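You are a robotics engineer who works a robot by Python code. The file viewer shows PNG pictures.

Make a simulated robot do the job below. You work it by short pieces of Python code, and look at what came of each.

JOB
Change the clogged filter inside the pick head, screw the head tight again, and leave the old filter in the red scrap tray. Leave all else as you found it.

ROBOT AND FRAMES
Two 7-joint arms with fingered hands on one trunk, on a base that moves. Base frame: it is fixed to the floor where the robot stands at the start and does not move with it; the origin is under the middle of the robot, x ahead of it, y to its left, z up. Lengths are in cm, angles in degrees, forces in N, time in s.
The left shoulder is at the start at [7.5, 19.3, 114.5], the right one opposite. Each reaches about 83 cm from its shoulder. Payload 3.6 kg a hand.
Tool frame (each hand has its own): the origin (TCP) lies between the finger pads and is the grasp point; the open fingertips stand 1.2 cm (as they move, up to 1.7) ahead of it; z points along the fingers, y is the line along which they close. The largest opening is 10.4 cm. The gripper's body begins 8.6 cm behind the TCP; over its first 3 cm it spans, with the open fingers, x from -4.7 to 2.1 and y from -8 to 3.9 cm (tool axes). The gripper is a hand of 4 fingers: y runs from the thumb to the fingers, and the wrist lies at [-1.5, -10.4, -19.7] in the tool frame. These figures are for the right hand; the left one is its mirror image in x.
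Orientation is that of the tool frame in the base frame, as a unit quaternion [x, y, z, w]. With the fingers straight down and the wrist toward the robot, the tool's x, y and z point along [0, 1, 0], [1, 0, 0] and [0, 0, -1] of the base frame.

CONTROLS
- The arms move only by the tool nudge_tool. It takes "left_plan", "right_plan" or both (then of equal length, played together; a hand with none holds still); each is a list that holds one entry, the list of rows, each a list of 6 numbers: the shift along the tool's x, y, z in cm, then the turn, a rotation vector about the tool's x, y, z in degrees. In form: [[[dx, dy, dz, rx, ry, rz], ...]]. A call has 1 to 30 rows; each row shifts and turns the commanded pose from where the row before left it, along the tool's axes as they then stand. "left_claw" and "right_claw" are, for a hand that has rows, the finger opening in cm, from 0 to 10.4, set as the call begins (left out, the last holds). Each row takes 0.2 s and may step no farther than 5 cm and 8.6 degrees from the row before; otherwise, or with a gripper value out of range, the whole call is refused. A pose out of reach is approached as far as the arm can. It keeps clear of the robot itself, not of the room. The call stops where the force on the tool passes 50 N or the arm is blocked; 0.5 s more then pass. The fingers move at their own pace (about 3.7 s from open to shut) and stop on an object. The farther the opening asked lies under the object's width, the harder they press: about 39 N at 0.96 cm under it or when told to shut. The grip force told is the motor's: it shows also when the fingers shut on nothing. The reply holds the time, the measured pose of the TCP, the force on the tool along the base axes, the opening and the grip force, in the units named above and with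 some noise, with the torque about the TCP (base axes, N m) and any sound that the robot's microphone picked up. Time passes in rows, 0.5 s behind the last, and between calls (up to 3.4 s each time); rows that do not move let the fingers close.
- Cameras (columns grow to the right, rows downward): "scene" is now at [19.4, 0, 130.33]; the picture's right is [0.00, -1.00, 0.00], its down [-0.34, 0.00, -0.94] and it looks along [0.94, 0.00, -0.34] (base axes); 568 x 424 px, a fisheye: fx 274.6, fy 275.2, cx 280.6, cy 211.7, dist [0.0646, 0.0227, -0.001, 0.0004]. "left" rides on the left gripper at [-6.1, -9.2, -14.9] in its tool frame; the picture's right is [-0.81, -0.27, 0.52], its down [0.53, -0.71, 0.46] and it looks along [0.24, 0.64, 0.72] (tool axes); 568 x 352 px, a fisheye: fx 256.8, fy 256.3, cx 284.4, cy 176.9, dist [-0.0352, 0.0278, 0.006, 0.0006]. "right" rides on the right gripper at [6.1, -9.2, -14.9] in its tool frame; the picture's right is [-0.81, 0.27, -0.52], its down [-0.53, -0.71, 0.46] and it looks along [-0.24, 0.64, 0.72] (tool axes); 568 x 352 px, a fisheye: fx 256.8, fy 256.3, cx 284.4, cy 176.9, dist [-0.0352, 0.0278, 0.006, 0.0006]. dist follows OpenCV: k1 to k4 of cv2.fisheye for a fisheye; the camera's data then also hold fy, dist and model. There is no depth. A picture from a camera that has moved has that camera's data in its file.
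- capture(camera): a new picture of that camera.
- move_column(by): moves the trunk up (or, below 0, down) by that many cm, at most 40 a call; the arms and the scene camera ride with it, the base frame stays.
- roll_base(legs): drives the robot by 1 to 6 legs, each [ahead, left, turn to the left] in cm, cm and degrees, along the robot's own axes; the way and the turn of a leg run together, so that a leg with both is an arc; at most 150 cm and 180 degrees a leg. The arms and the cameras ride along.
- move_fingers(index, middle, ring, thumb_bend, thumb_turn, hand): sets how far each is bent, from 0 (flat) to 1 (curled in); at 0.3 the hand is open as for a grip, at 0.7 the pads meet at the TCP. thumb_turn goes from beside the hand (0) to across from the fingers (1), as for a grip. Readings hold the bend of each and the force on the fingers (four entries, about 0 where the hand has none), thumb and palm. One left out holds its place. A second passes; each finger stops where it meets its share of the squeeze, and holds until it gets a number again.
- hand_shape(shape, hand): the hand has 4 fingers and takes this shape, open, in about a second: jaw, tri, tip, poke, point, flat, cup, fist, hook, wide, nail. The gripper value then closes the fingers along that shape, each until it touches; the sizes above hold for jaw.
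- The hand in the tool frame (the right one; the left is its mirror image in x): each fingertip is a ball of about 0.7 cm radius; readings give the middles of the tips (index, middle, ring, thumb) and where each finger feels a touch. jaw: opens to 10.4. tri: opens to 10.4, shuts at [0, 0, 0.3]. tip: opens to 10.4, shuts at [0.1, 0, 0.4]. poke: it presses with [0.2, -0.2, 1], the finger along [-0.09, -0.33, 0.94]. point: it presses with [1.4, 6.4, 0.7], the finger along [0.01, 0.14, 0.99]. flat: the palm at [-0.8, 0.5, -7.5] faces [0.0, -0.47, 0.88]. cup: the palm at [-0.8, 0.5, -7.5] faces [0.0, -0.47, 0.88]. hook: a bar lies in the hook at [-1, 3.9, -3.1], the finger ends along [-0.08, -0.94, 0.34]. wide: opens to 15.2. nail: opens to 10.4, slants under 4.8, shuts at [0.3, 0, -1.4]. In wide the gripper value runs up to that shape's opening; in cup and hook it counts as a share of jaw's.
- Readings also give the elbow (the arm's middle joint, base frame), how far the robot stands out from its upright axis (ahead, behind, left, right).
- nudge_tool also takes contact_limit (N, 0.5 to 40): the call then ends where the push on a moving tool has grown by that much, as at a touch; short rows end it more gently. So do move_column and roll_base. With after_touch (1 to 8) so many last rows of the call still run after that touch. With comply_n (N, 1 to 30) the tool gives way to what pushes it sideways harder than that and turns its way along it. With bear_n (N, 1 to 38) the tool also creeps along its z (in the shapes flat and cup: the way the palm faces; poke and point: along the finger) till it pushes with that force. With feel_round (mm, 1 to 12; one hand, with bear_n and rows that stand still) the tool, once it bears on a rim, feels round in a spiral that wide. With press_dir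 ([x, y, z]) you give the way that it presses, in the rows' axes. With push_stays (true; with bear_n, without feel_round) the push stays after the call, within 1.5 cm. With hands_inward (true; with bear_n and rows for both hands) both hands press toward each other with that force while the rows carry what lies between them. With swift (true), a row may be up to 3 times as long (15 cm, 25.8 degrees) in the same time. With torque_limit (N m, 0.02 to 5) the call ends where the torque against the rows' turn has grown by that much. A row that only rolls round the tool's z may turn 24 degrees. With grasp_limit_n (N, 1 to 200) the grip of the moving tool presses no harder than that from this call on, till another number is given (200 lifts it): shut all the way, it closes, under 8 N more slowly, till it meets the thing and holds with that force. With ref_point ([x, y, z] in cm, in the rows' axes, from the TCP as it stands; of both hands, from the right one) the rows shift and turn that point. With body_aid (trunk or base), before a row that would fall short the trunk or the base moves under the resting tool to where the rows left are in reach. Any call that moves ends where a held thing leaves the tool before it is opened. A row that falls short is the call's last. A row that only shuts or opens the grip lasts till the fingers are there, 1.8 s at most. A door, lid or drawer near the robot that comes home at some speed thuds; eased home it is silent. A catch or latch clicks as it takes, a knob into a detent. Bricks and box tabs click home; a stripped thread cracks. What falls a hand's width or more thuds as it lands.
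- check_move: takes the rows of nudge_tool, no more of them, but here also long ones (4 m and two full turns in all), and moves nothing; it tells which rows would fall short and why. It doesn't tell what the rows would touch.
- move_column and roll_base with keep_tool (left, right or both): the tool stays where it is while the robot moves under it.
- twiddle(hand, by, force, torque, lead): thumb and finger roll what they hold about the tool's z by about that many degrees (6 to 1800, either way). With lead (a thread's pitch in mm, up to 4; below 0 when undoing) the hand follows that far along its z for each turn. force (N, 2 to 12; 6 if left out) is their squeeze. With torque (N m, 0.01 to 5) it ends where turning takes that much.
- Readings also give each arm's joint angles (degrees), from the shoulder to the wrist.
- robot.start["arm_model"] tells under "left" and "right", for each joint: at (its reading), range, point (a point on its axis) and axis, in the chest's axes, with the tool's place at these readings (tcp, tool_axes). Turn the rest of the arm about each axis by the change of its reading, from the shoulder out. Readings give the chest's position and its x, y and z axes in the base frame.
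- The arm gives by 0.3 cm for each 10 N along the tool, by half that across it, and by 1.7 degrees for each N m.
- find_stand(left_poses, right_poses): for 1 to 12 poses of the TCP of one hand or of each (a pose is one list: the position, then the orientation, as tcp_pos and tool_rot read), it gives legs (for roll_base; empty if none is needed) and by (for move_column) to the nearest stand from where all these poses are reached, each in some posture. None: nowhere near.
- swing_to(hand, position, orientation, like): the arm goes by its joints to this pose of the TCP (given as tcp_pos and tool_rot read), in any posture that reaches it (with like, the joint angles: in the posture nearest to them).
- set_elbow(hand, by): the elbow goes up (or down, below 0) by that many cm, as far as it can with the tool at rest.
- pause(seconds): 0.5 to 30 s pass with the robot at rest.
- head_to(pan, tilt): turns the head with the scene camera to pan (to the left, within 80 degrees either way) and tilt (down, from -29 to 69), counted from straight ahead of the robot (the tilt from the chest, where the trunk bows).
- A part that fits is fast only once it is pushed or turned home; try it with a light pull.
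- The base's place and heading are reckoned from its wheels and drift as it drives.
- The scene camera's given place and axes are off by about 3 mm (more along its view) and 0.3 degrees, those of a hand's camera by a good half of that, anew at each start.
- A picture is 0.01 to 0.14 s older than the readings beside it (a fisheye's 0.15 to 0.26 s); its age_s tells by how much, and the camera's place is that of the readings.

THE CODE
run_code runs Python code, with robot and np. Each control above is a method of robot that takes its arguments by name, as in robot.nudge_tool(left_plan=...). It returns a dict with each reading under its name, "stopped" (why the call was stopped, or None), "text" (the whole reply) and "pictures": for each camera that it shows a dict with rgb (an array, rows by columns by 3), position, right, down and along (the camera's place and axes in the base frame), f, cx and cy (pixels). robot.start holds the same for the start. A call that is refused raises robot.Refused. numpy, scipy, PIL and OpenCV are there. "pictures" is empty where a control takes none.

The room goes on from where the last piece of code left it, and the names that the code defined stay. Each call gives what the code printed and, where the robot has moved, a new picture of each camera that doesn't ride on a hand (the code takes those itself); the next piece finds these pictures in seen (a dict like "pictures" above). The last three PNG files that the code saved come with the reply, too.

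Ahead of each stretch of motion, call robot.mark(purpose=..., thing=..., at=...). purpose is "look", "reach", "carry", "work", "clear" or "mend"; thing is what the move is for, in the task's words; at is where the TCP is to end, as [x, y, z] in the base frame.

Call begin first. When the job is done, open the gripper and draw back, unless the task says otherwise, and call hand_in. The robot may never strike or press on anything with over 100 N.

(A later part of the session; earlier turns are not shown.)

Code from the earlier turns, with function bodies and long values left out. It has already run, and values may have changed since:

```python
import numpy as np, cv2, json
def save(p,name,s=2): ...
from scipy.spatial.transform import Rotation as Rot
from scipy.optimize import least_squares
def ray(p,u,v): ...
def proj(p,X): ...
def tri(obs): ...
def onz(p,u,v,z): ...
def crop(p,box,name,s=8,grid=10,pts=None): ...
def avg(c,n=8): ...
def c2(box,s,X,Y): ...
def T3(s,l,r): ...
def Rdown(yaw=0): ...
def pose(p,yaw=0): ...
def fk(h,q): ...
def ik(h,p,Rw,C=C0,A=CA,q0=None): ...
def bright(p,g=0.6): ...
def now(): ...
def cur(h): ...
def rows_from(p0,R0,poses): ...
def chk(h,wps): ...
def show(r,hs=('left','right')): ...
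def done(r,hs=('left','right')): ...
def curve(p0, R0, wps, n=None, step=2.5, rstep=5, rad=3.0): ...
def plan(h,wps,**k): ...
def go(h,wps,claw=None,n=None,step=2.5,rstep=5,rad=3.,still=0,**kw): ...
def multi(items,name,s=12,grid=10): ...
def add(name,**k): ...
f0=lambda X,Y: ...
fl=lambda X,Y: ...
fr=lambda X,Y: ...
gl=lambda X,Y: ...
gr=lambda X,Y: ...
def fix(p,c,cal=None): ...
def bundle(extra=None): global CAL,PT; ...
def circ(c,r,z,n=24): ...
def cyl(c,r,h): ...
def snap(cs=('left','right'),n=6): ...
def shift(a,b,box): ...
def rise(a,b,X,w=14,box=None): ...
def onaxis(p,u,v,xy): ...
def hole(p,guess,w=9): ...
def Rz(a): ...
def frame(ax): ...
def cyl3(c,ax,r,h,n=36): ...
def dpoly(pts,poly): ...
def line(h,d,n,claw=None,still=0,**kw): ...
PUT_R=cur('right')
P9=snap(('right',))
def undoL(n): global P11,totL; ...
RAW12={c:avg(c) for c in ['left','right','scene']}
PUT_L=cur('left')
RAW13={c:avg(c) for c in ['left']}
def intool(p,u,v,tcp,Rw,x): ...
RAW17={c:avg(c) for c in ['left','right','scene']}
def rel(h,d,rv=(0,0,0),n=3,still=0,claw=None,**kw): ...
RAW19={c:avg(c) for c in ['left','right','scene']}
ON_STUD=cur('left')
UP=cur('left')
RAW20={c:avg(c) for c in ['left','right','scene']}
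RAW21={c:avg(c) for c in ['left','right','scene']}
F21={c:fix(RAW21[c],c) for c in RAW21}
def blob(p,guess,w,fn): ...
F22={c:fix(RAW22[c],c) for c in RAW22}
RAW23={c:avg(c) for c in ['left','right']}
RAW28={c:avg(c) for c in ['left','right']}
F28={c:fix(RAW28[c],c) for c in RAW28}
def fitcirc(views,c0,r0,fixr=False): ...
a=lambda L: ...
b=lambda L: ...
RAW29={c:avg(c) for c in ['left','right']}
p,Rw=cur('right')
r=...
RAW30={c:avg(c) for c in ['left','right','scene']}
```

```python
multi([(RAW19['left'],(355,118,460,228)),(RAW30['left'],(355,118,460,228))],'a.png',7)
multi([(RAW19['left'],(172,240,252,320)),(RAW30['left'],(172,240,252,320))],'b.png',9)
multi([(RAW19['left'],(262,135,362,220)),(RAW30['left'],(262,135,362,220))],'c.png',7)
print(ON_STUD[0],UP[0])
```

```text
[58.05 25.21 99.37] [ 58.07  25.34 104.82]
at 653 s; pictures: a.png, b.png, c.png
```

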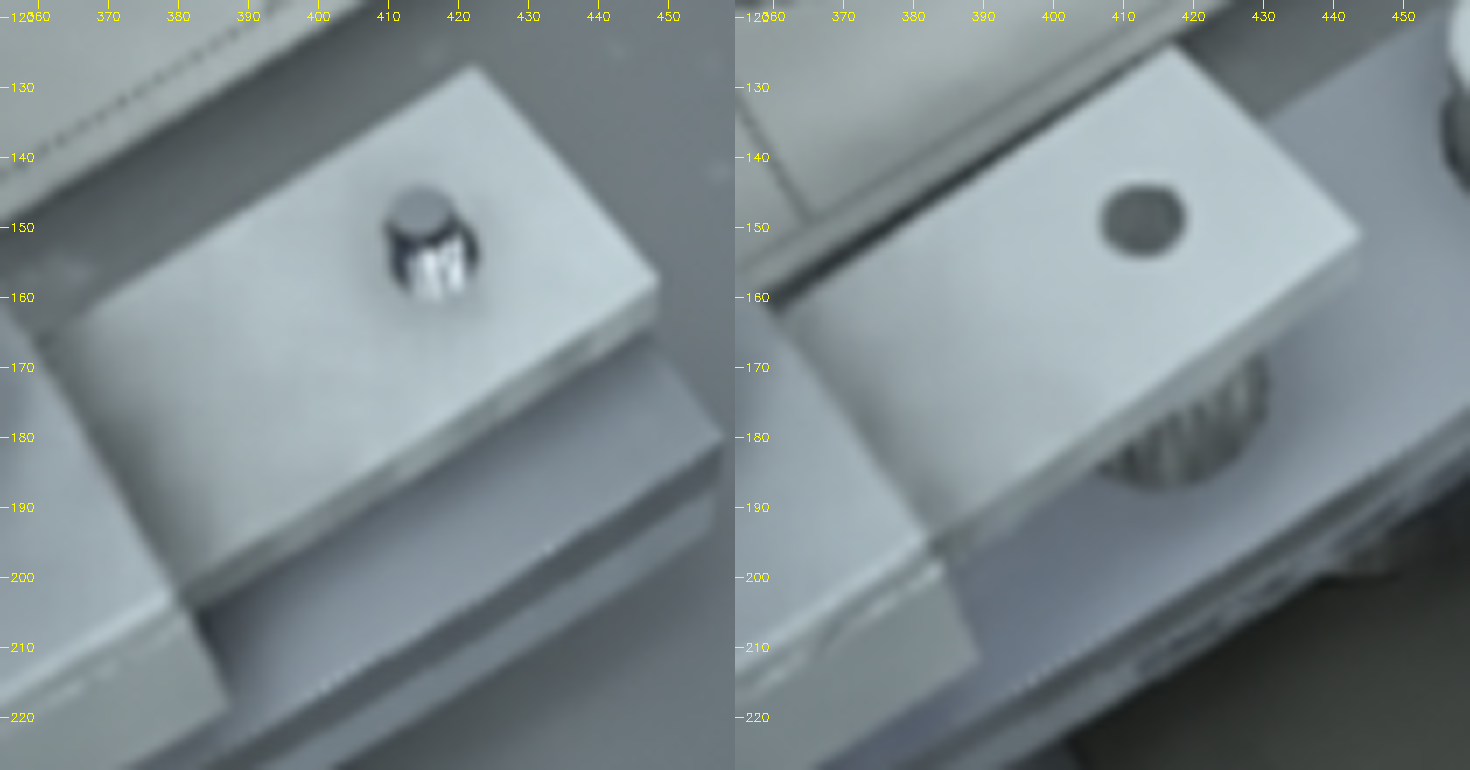

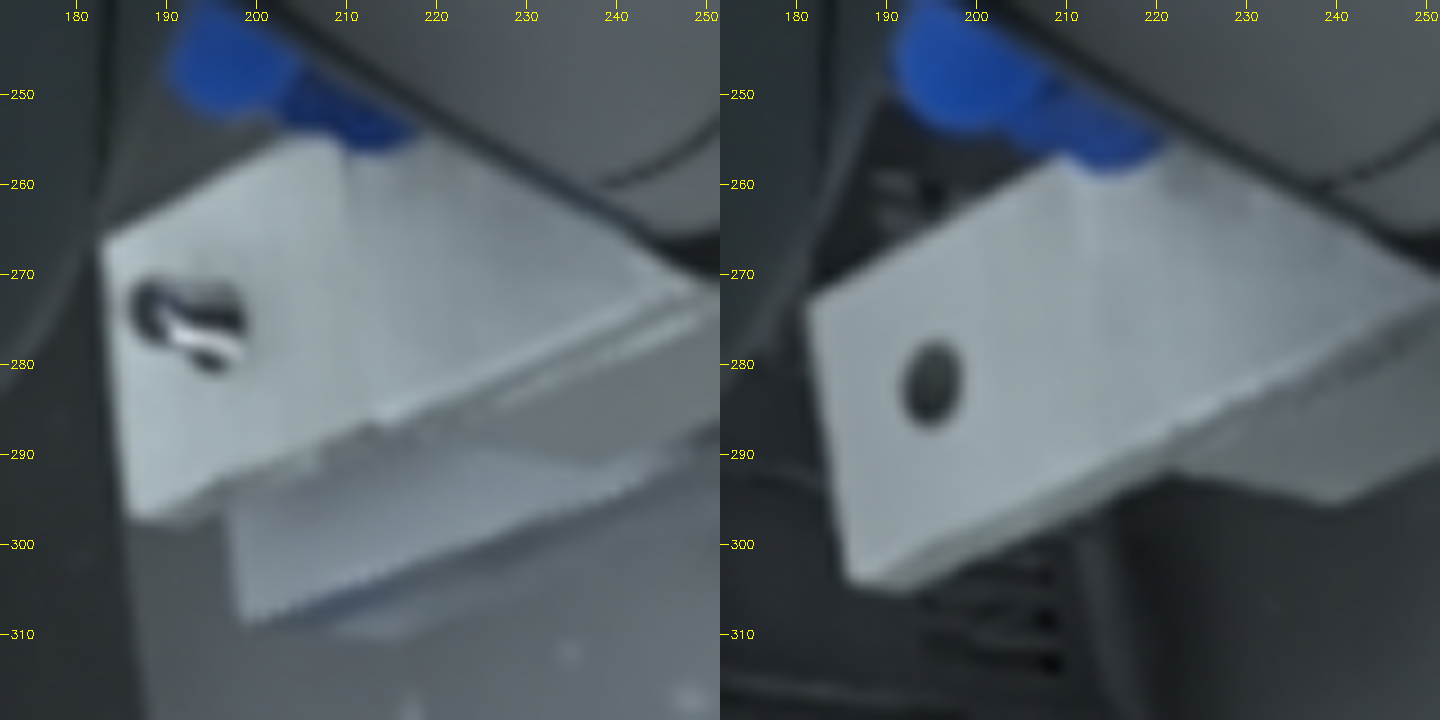

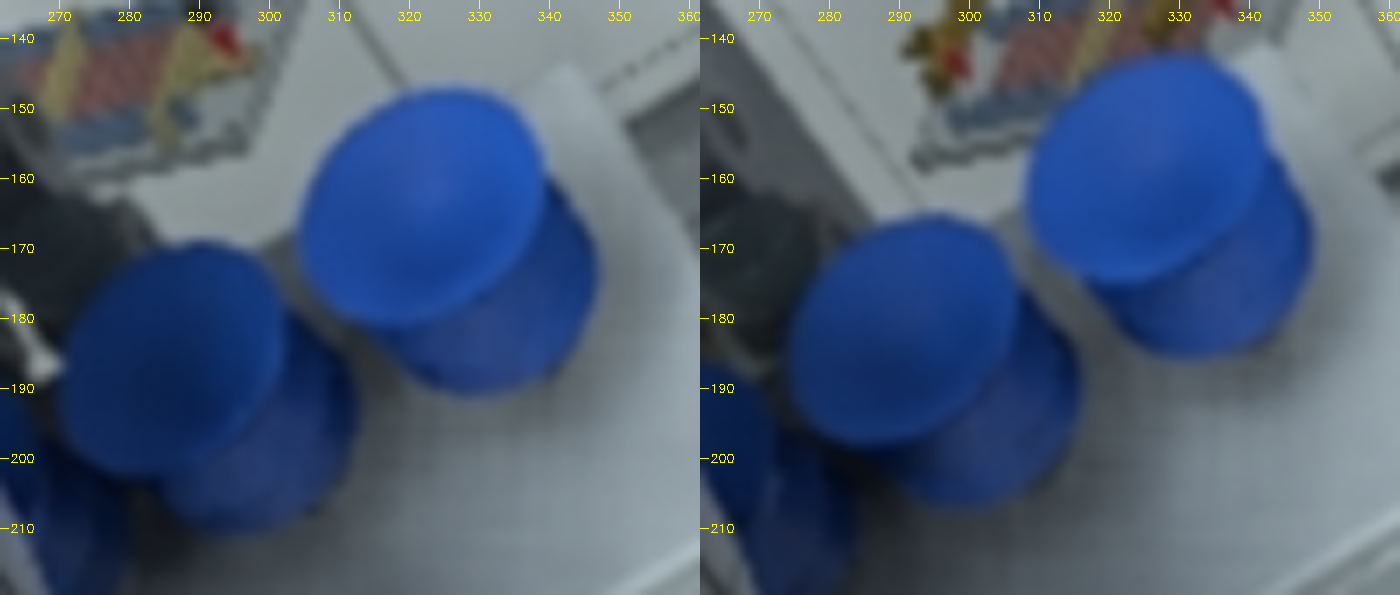

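```python
multi([(RAW17['left'],(360,115,470,228)),(RAW17['left'],(262,135,362,220))],'a.png',7)
multi([(RAW17['left'],(172,245,252,325))],'b.png',9)
```

```text
at 653 s; pictures: a.png, b.png
```

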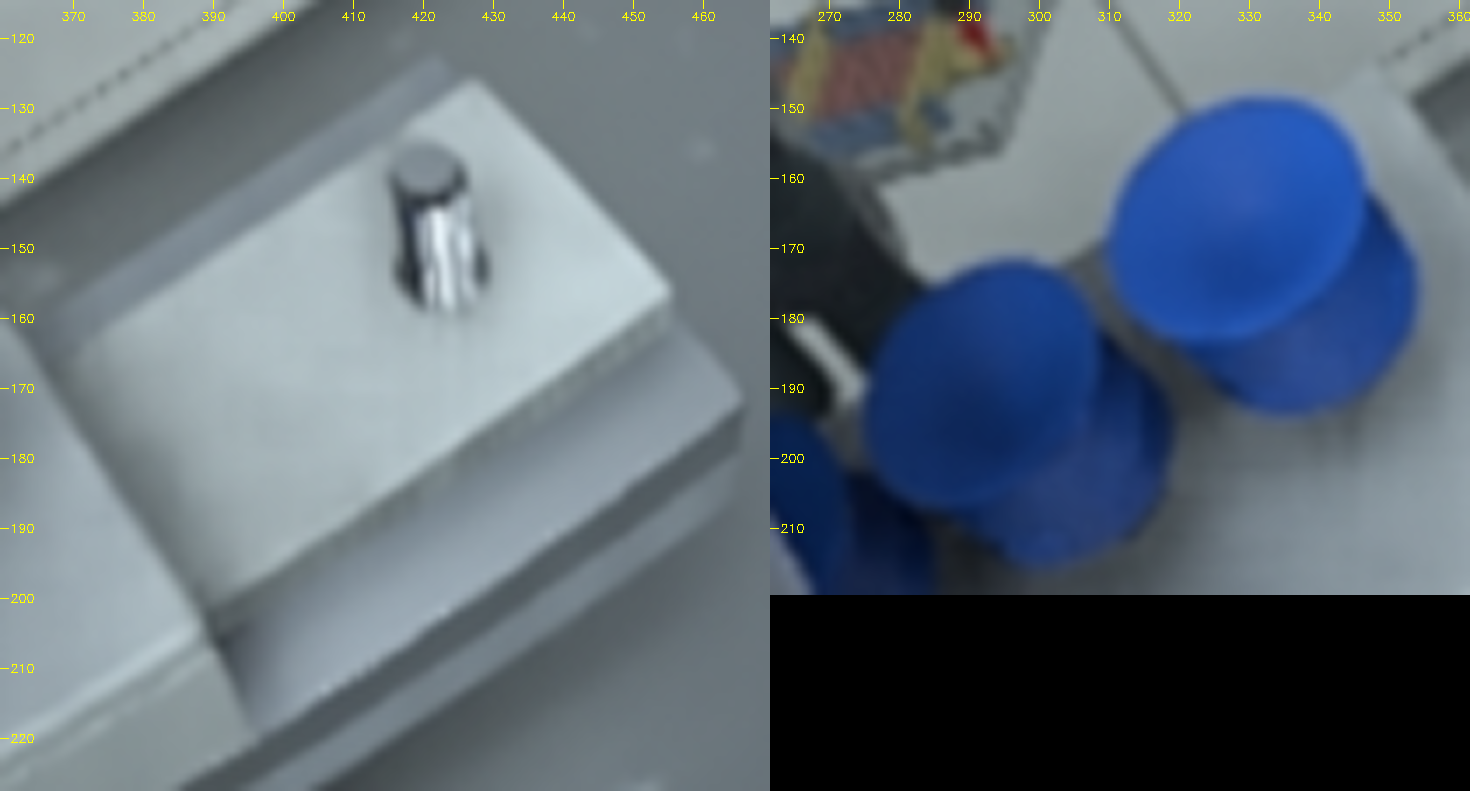

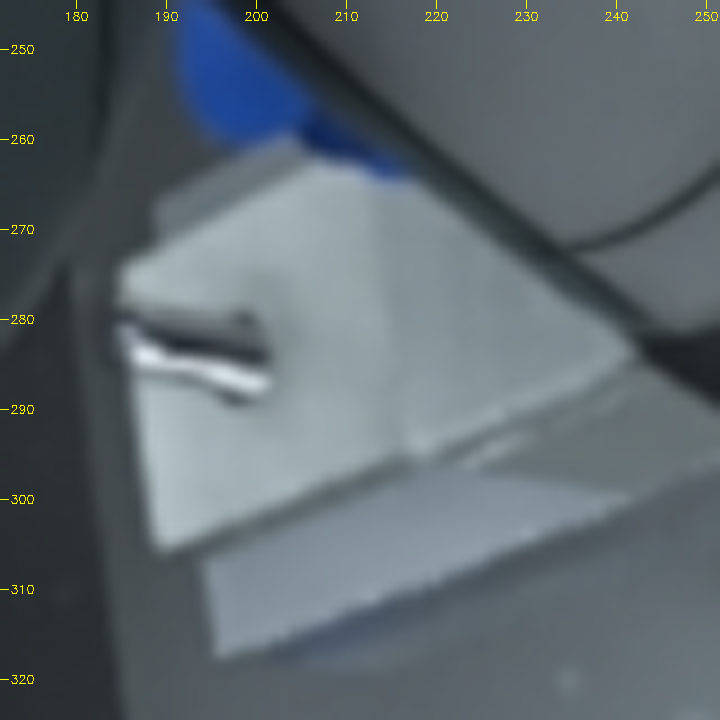

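```python
MOD=dict(fBR=(1.6,-13,.6),fFR=(-1.6,-13,.6),hR=(0,-11,.6),btFR=(-2.8,-6.7,2.95),bbFR=(-2.8,-6.7,0),btBR=(2.8,-6.7,2.95),c5=(0,-5,5.6),c4=(0,-2.5,5.6),fBL=(1.6,13,.6),fFL=(-1.6,13,.6),hL=(0,11,.6))
A=lambda X,Y:c2((360,115),7,X,Y);Cc=lambda X,Y:c2((262,135),7,X,Y);B=lambda X,Y:c2((172,245),9,X,Y)
O17=dict(fBR=A(474,75),fFR=A(674,290),hR=A(441,273),btFR=A(202,628),bbFR=A(258,741),btBR=Cc(1376-770,62),c5=Cc(1237-770,219),c4=Cc(982-770,383),fBL=B(119,267),fFL=B(157,553),hL=B(238,358))
A=lambda X,Y:c2((355,118),7,X,Y);B=lambda X,Y:c2((172,240),9,X,Y)
O19=dict(fBR=A(473,63),fFR=A(661,279),hR=A(433,259),btFR=A(174,597),bbFR=A(231,708),btBR=Cc(567,60),c5=Cc(421,207),c4=Cc(172,359),fBL=B(100,243),fFL=B(130,519),hL=B(212,328))
O30=dict(fBR=A(1171-735,43),fFR=A(1362-735,234),hR=A(1143-735,220),btFR=A(929-735,541),bbFR=A(980-735,659),btBR=Cc(1269-700,42),c5=Cc(1145-700,168),c4=Cc(903-700,329),fBL=B(806-720,303),fFL=B(848-720,583),hL=B(932-720,385))
def fitpose(views,x0):
    def f(x):
        Rm=Rot.from_rotvec(x[3:],degrees=True)
        return np.concatenate([(proj(p,x[:3]+Rm.apply(np.array([MOD[k] for k in O])))-np.array(list(O.values()))).ravel() for p,O in views])
    s=least_squares(f,np.r_[x0,0,0,0]);sd=np.sqrt(np.diag(np.linalg.inv(s.jac.T@s.jac)))*.4
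    print(s.x.round(2),'rms',np.sqrt(np.mean(s.fun**2)).round(2),'sd',sd.round(2));return s.x
x17=fitpose([(fix(RAW17['left'],'left'),O17)],[58.7,25.5,96.3])
x19=fitpose([(fix(RAW19['left'],'left'),O19)],[58.7,25.5,97])
x20=fitpose([(fix(RAW20['left'],'left'),O30)],[58.7,25.5,102])
x30=fitpose([(fix(RAW30['left'],'left'),O30)],[56.7,40.5,102])
p,Rw=cur('left')
Rd=Rot.from_rotvec(x17[3:],degrees=True)*Rot.from_rotvec(x30[3:],degrees=True).inv()
SEAT=(x17[:3]+Rd.apply(p-x30[:3]),Rd*Rw)
print(SEAT[0],(SEAT[1]*Rdown(0).inv()).as_euler('ZYX',degrees=True))
```

```text
[58.65 25.51 96.46  0.66 -1.19  0.28] rms 0.94 sd [0.02 0.01 0.02 0.1  0.25 0.08]
[58.62 25.46 97.52  1.04 -1.21  1.  ] rms 0.84 sd [0.02 0.01 0.02 0.1  0.26 0.08]
[ 58.7   25.33 102.83   2.85  -0.88   4.73] rms 0.92 sd [0.02 0.01 0.02 0.1  0.27 0.08]
[ 56.51  40.37 102.66   2.91  -0.91   4.65] rms 0.92 sd [0.02 0.01 0.02 0.1  0.27 0.08]
[58.03660479 25.57597244 98.40004523] [-2.45400159 -0.1056844  -2.0334952 ]
at 653 s; pictures: none, as the robot has not moved
```

```python
robot.mark(purpose='carry',thing='cover of the pick head, back onto its studs',at=list(SEAT[0]))
r=go('left',[(SEAT[0]+[0,0,6],SEAT[1]),(SEAT[0]+[0,0,3.2],SEAT[1])],n=15,rad=3,still=2)
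RAW31={c:avg(c) for c in ['left','right','scene']};F31={c:fix(RAW31[c],c) for c in RAW31}
multi([(RAW31['left'],(355,118,470,228)),(RAW31['left'],(172,230,262,340))],'a.png',7)
crop(bright(RAW31['right'],.8),(100,0,260,190),'c.png',6);crop(bright(RAW31['scene'],.8),(65,245,225,335),'b.png',9)
```

```text
t 656.2 stopped None
left [57.93, 25.54, 101.63] ypr [-2.5  0.1 -2.1] F [0.1, 0.7, -2.5] T [-0.02, 0.04, -0.02] open 5.22 grip 9.3 ff [4.8, 4.3, 0.0, 0.1, 9.0, 0.1] tips [[-0.88, 3.93, 0.68], [1.33, 3.79, 0.95], [2.7, 5.97, -0.02], [-0.02, -2.74, 0.57]] q [139.6, 61.2, -101.1, 103.7, 76.9, -64.4, 44.8] elb [24.44, 44.98, 119.02]
   left_mean force : [0.22, -0.02, -1.77]
   left_touch : [[-0.94, 3.43, 0.56], [1.27, 3.27, 0.89], None, [-0.02, -2.33, 0.59]]
   right_mean force : [-0.23, -0.41, -0.11]
   left joints allow a turn about the tool's z of : [120.0, -150.0]
at 656 s; pictures: scene, a.png, c.png, b.png
```

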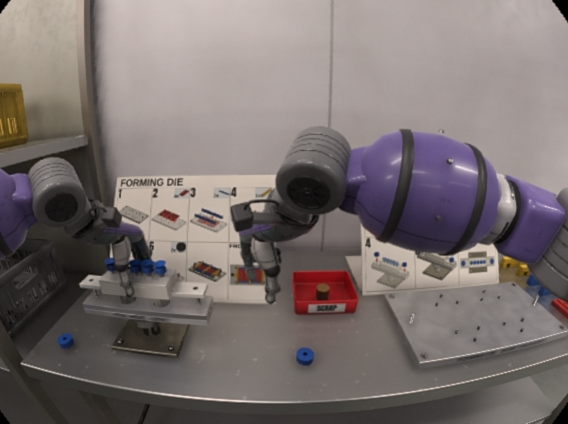

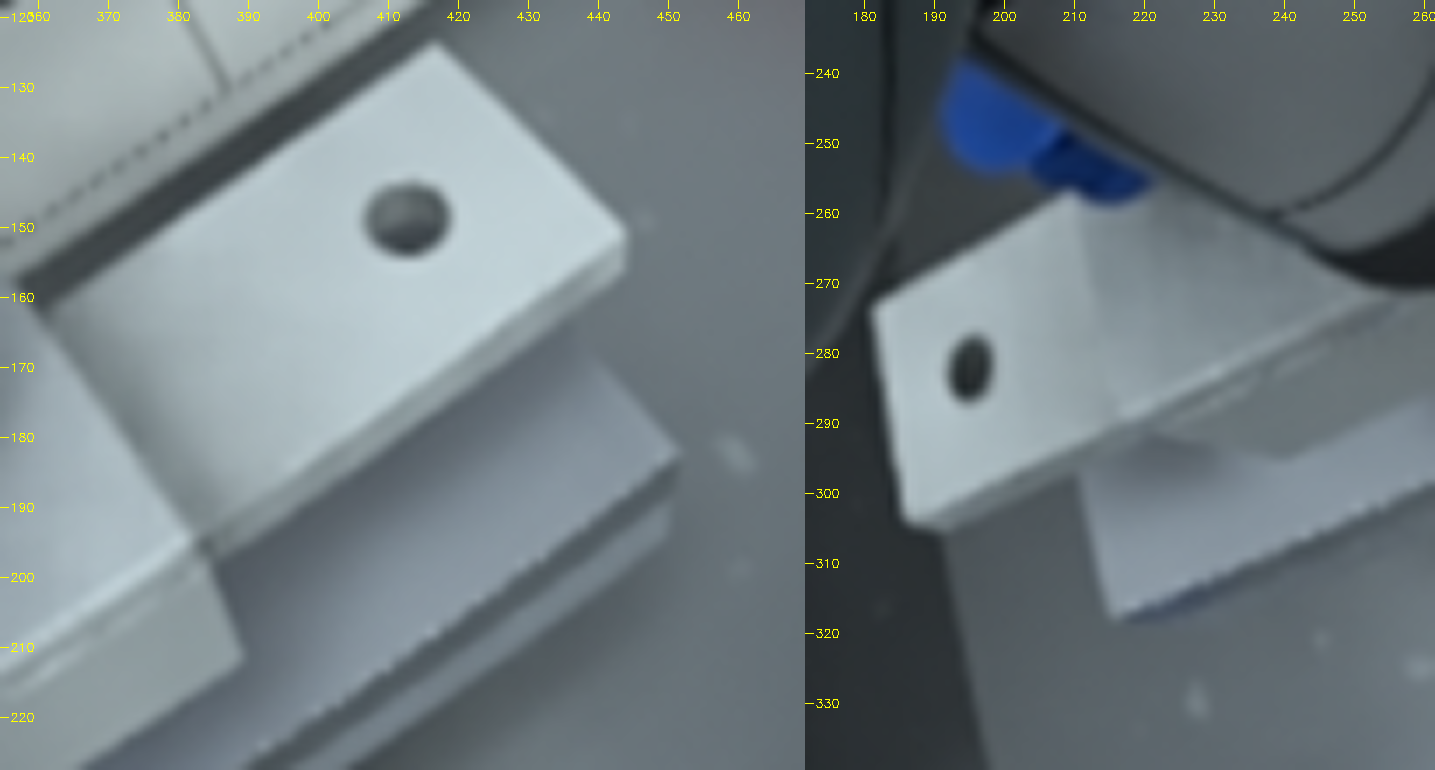

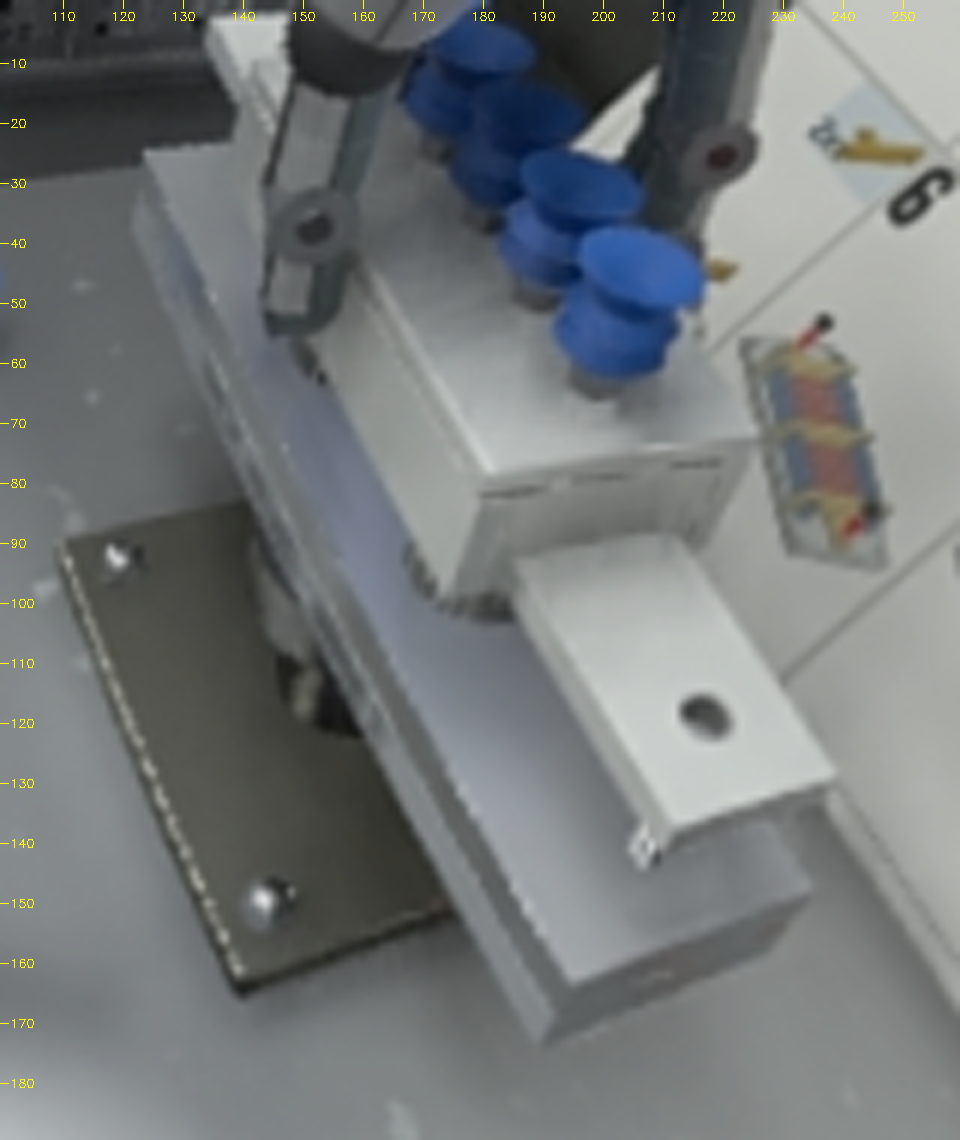

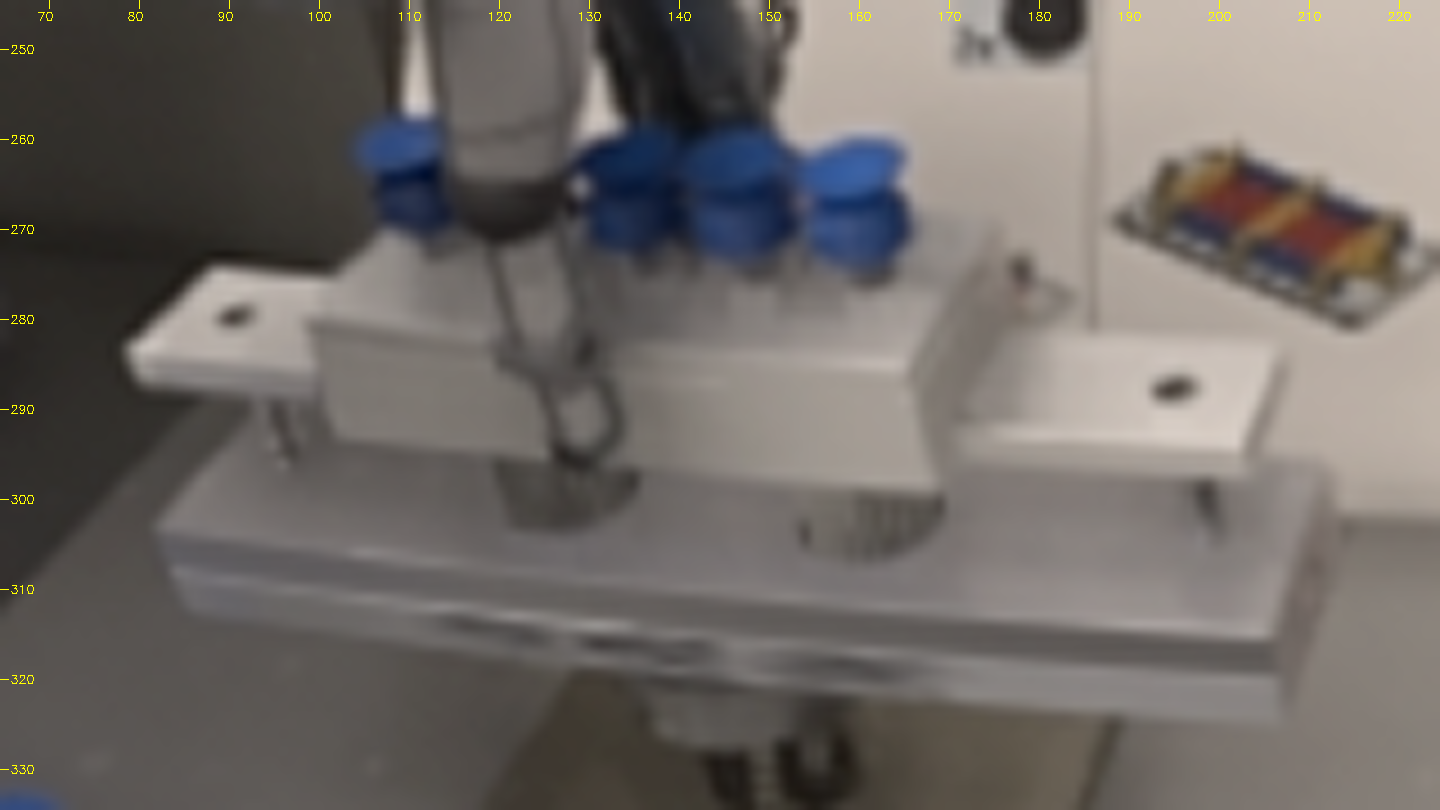

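```python
la=lambda X,Y:(F31['left'],*c2((355,118),7,X,Y));lb=lambda X,Y:(F31['left'],*c2((172,230),7,X-805,Y))
rc=lambda X,Y:(F31['right'],*c2((100,0),6,X,Y));sc=lambda X,Y:(F31['scene'],*c2((65,245),9,X,Y))
print('beam FR',tri([la(683,453),rc(573,983),sc(1273,640)]))
print('beam FL',tri([lb(1113,621),rc(143,151),sc(155,526)]))
print('flange FR',tri([la(627,234),rc(670,831),sc(1250,453)]))
print('flange FL',tri([lb(904,523),rc(210,18),sc(124,353)]))
print('flange BR',tri([la(435,43),rc(837,776),sc(1284,346)]))
print('hole R',tri([la(407,219),rc(706,717),sc(1173,389)]))
print('hole L',tri([lb(970,369),sc(234,316)]))
F30={c:fix(RAW30[c],c) for c in RAW30}
st=onz(F30['right'],*c2((100,0),6,690,762),98.85);print('stud tip R (right cam)',st,'hole',onz(*rc(706,717),100.15))
print('stud tip R scene',onz(F21['scene'],*c2((65,255),8,1060,312),98.85),'hole',onz(*sc(1173,389),100.15))
print('stud tip L scene',onz(F21['scene'],*c2((65,255),8,238,251),98.85),'hole',onz(*sc(234,316),100.15))
q=fix(RAW17['left'],'left')
print('beam corners then',onz(q,*c2((360,115),7,745,400),96.4),onz(q,*c2((172,245),9,217,660),96.4),'now',onz(*la(683,453),96.4),onz(*lb(1113,621),96.4))
x31=fitpose([(F31['left'],O30)],[58.7,25.5,99.5]);print(x17.round(2))
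```

```text
beam FR (array([55.82, 12.38, 96.45]), [0.08, 0.14, 0.15])
beam FL (array([55.81, 38.54, 96.4 ]), [0.13, 0.03, 0.13])
flange FR (array([ 56.75,  12.62, 100.28]), [0.1, 0.1, 0.13])
flange FL (array([ 57.  ,  38.76, 100.13]), [0.11, 0.01, 0.1])
flange BR (array([ 60.14,  12.66, 100.38]), [0.1, 0.05, 0.13])
hole R (array([ 58.45,  14.47, 100.41]), [0.09, 0.04, 0.13])
hole L (array([ 58.77,  36.95, 100.09]), [0.08, 0.08])
stud tip R (right cam) [58.87 14.63 98.85] hole [ 58.7   14.64 100.15]
stud tip R scene [58.83 14.51 98.85] hole [ 58.62  14.64 100.15]
stud tip L scene [58.63 36.33 98.85] hole [ 58.65  36.75 100.15]
beam corners then [55.78 12.56 96.4 ] [55.78 38.65 96.4 ] now [55.84 12.28 96.4 ] [55.78 38.7  96.4 ]
[58.51 25.45 99.83  0.71 -1.1   0.2 ] rms 0.92 sd [0.02 0.01 0.02 0.1  0.27 0.08]
[58.65 25.51 96.46  0.66 -1.19  0.28]
at 656 s; pictures: none, as the robot has not moved
```

```python
p,Rw=cur('left');R2_=Rz(0.4)*Rw
r=go('left',[(p+[.1,-.16,-.4],R2_),(p+[.1,-.16,-4.0],R2_)],n=18,rad=.2,contact_limit=4)
RAW32={c:avg(c) for c in ['left','right','scene']};F32={c:fix(RAW32[c],c) for c in RAW32}
multi([(RAW32['left'],(355,118,470,228)),(RAW32['left'],(172,230,262,340))],'a.png',7)
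crop(bright(RAW32['right'],.8),(100,0,260,190),'c.png',6);crop(bright(RAW32['scene'],.8),(65,245,225,335),'b.png',9)
```

```text
t 659.7 stopped stopped in row 15 (left hand): the force on the tool changed by as much as was asked; the commanded pose now lies on the row's line, as far along as the tool got
left [58.15, 25.41, 98.61] ypr [-2.1 -0.  -2.1] F [-0.7, 0.3, -0.3] T [0.0, -0.01, -0.04] open 5.22 grip 8.9 ff [4.1, 4.5, 0.0, 0.0, 10.0, 0.1] tips [[-0.88, 3.93, 0.68], [1.33, 3.79, 0.95], [2.7, 5.97, -0.02], [-0.02, -2.74, 0.57]] q [137.1, 61.1, -103.9, 104.3, 73.3, -60.4, 47.6] elb [24.59, 44.91, 118.67]
   left_touch : [[-0.89, 3.4, 0.57], [1.29, 3.3, 0.83], None, [-0.03, -2.32, 0.63]]
   left joints allow a turn about the tool's z of : [120.0, -150.0]
   stopped in row 15 (left hand) : the force on the tool changed by as much as was asked; the commanded pose now lies on the row's line, as far along as the tool got
at 660 s; pictures: scene, a.png, c.png, b.png
```

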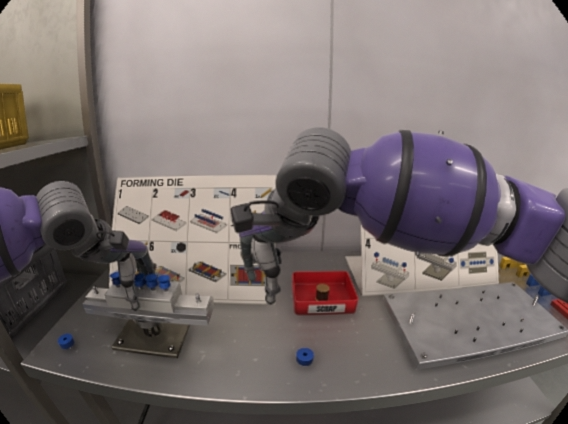

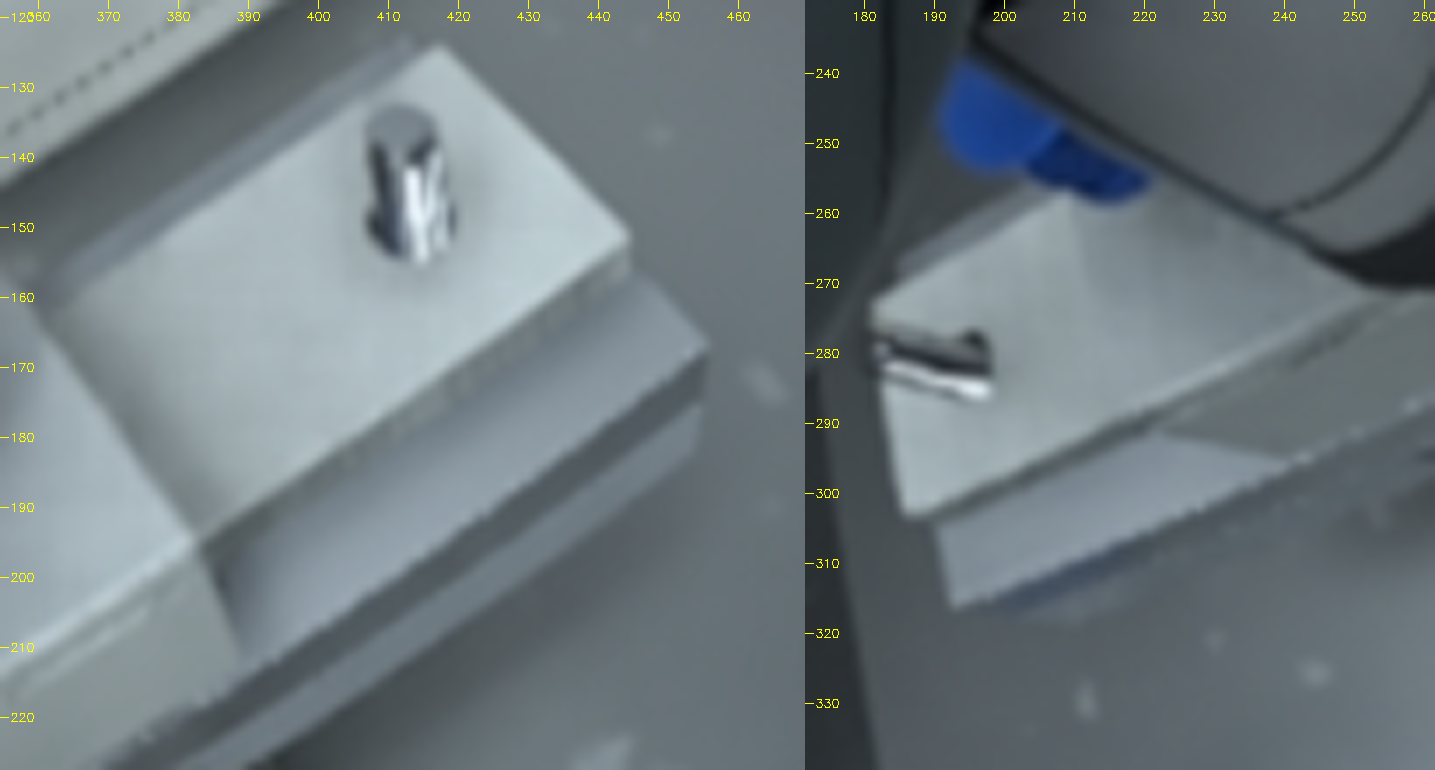

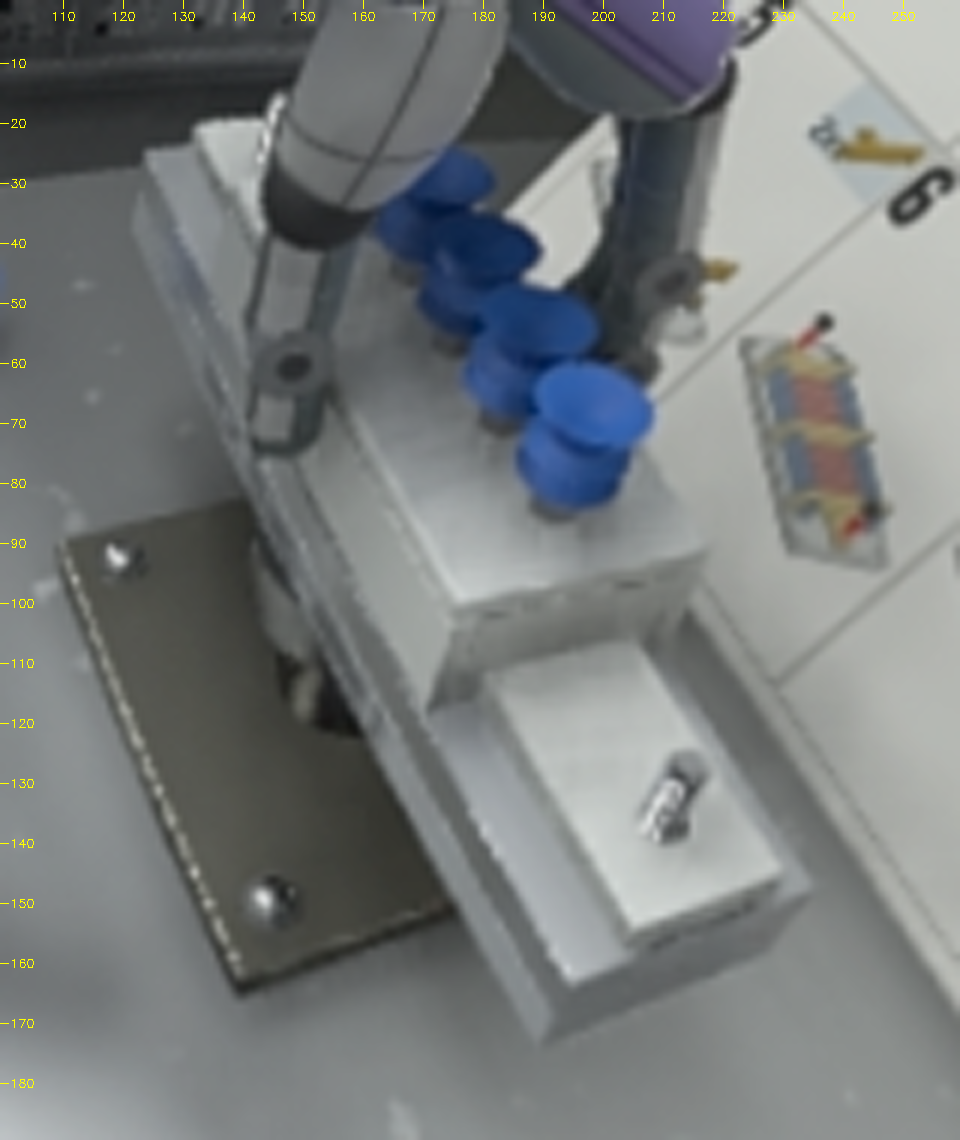

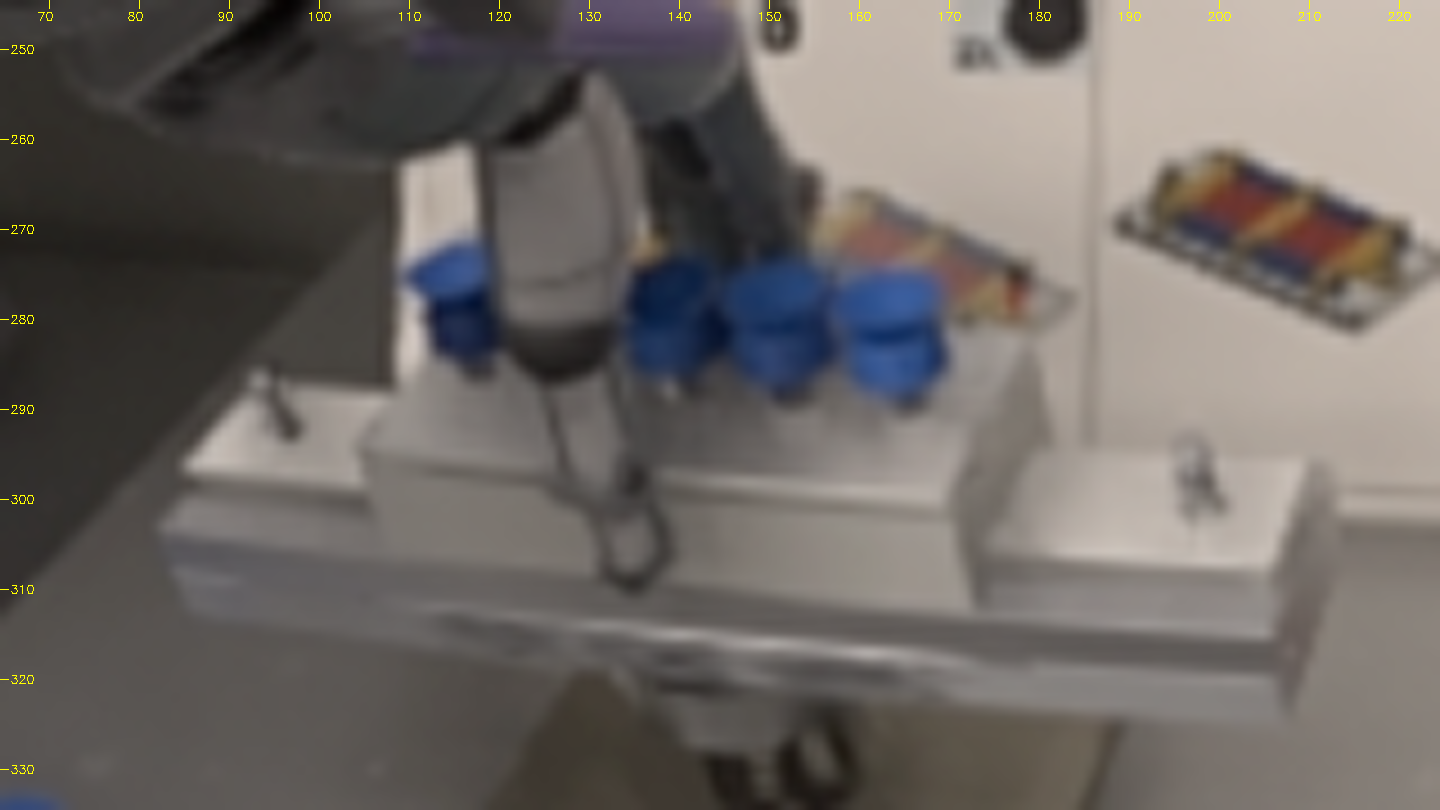

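```python
q=F30
nr=tri([(q['right'],*hole(q['right'],proj(q['right'],[53,-4.75,90.3])[0],7)),(q['scene'],304.4,354.8),(P9['right'],*hole(P9['right'],(285,224.5)))]);print(nr,PUT_R[0])
nl=tri([(q['left'],*hole(q['left'],(342.5,302.5),7)),(F22['right'],*hole(F22['right'],(65.5,126.5),7)),(fix(RAW13['left'],'left'),*hole(RAW13['left'],(281.5,226)))]);print(nl,PUT_L[0])
robot.mark(purpose='clear',thing='cover of the pick head',at=[58.2,25.4,105])
r=done(robot.hand_shape(shape='jaw',hand='left'),('left',))
if r['left_opening']>8:
    p,Rw=cur('left')
    TR=np.array([52.95,-4.75,89.75]);TL=np.array([51.55,42.77,89.55])
    robot.mark(purpose='reach',thing='the thumb nuts on the table',at=list(TR))
    ll=plan('left',[(p+[0,0,7.5],Rdown(0)),([52.5,40,106],Rdown(25)),(TL+[0,0,8],Rdown(30))],n=19,rad=4)+[[0.]*6]*1
    rr=plan('right',[(TR+[0,0,7],Rdown(36)),(TR,Rdown(38))],n=19,rad=4)+[[0.]*6]*1
    c=robot.check_move(left_plan=[ll],right_plan=[rr]);print(c['text'])
    if 'every row' in c['text']:
        r=done(robot.nudge_tool(left_plan=[ll],right_plan=[rr]))
RAW33={c:avg(c) for c in ['left','right','scene']};F33={c:fix(RAW33[c],c) for c in RAW33}
multi([(bright(P9['right'],.7),(240,175,330,285)),(bright(RAW33['right'],.7),(240,175,330,285))],'a.png',7)
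multi([(bright(RAW12['scene'],.8),(75,265,220,335))],'b.png',9);multi([(bright(RAW33['scene'],.8),(75,265,220,335))],'c.png',9)
```

```text
(array([53.17, -4.9 , 89.97]), [0.2, 0.2, 0.1]) [53.03 -4.83 89.74]
(array([51.72, 42.84, 90.13]), [0.13, 0.19, 0.19]) [51.6  42.79 89.53]
t 660.6 stopped None
left [58.27, 25.45, 98.63] ypr [-1.9 -0.  -2.1] F [0.3, 1.8, -0.1] T [-0.02, 0.01, -0.01] open 9.78 grip 0.0 ff [0.0, 0.1, 0.1, 0.0, 0.1, 0.0] tips [[-0.57, 5.71, 0.3], [1.11, 5.83, 0.41], [2.7, 5.97, -0.02], [-0.03, -5.84, 0.14]] q [137.1, 61.1, -103.9, 104.2, 73.3, -60.4, 47.6] elb [24.47, 45.5, 118.41]
every row is in reach
left fingertips at the last pose, as now bent (base frame): [[56.6, 45.1, 97.3], [55.9, 46.6, 97.2], [55.2, 48.1, 97.6], [46.4, 39.8, 97.4]]
right fingertips at the last pose, as now bent (base frame): [[55.5, -2.7, 89.4], [53.2, -5.7, 94.5], [54.0, -7.1, 95.4], [50.5, -6.7, 89.5]]
t 665.0 stopped None
left [51.27, 42.69, 97.77] ypr [29.9  0.1  0.1] F [-0.8, -0.8, -0.4] T [0.0, 0.01, -0.01] open 10.04 grip 0.1 ff [0.1, 0.1, 0.0, 0.1, 0.0, 0.0] tips [[-0.57, 5.71, 0.3], [1.15, 5.94, 0.42], [2.7, 5.97, -0.02], [0.01, -5.93, 0.19]] q [137.9, 81.5, -103.1, 109.5, 62.1, -74.2, 61.3] elb [14.62, 49.83, 115.51]
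right [53.12, -4.93, 89.86] ypr [38.   0.2 -0.2] F [0.4, 0.1, -0.7] T [0.0, 0.0, 0.03] open 4.85 grip 0.0 ff [0.0, 0.0, 0.0, 0.1, 0.1, 0.0] tips [[0.01, 3.2, 0.37], [-0.89, -0.41, -4.75], [-2.51, -0.71, -5.53], [0.01, -3.24, 0.27]] q [115.2, 42.2, -91.9, 110.4, -117.0, 55.4, -142.2] elb [32.23, -38.2, 111.69]
   left joints allow a turn about the tool's z of : [150.0, -150.0]
   right joints allow a turn about the tool's z of : [340.0, -10.0]
at 665 s; pictures: scene, a.png, b.png, c.png
```

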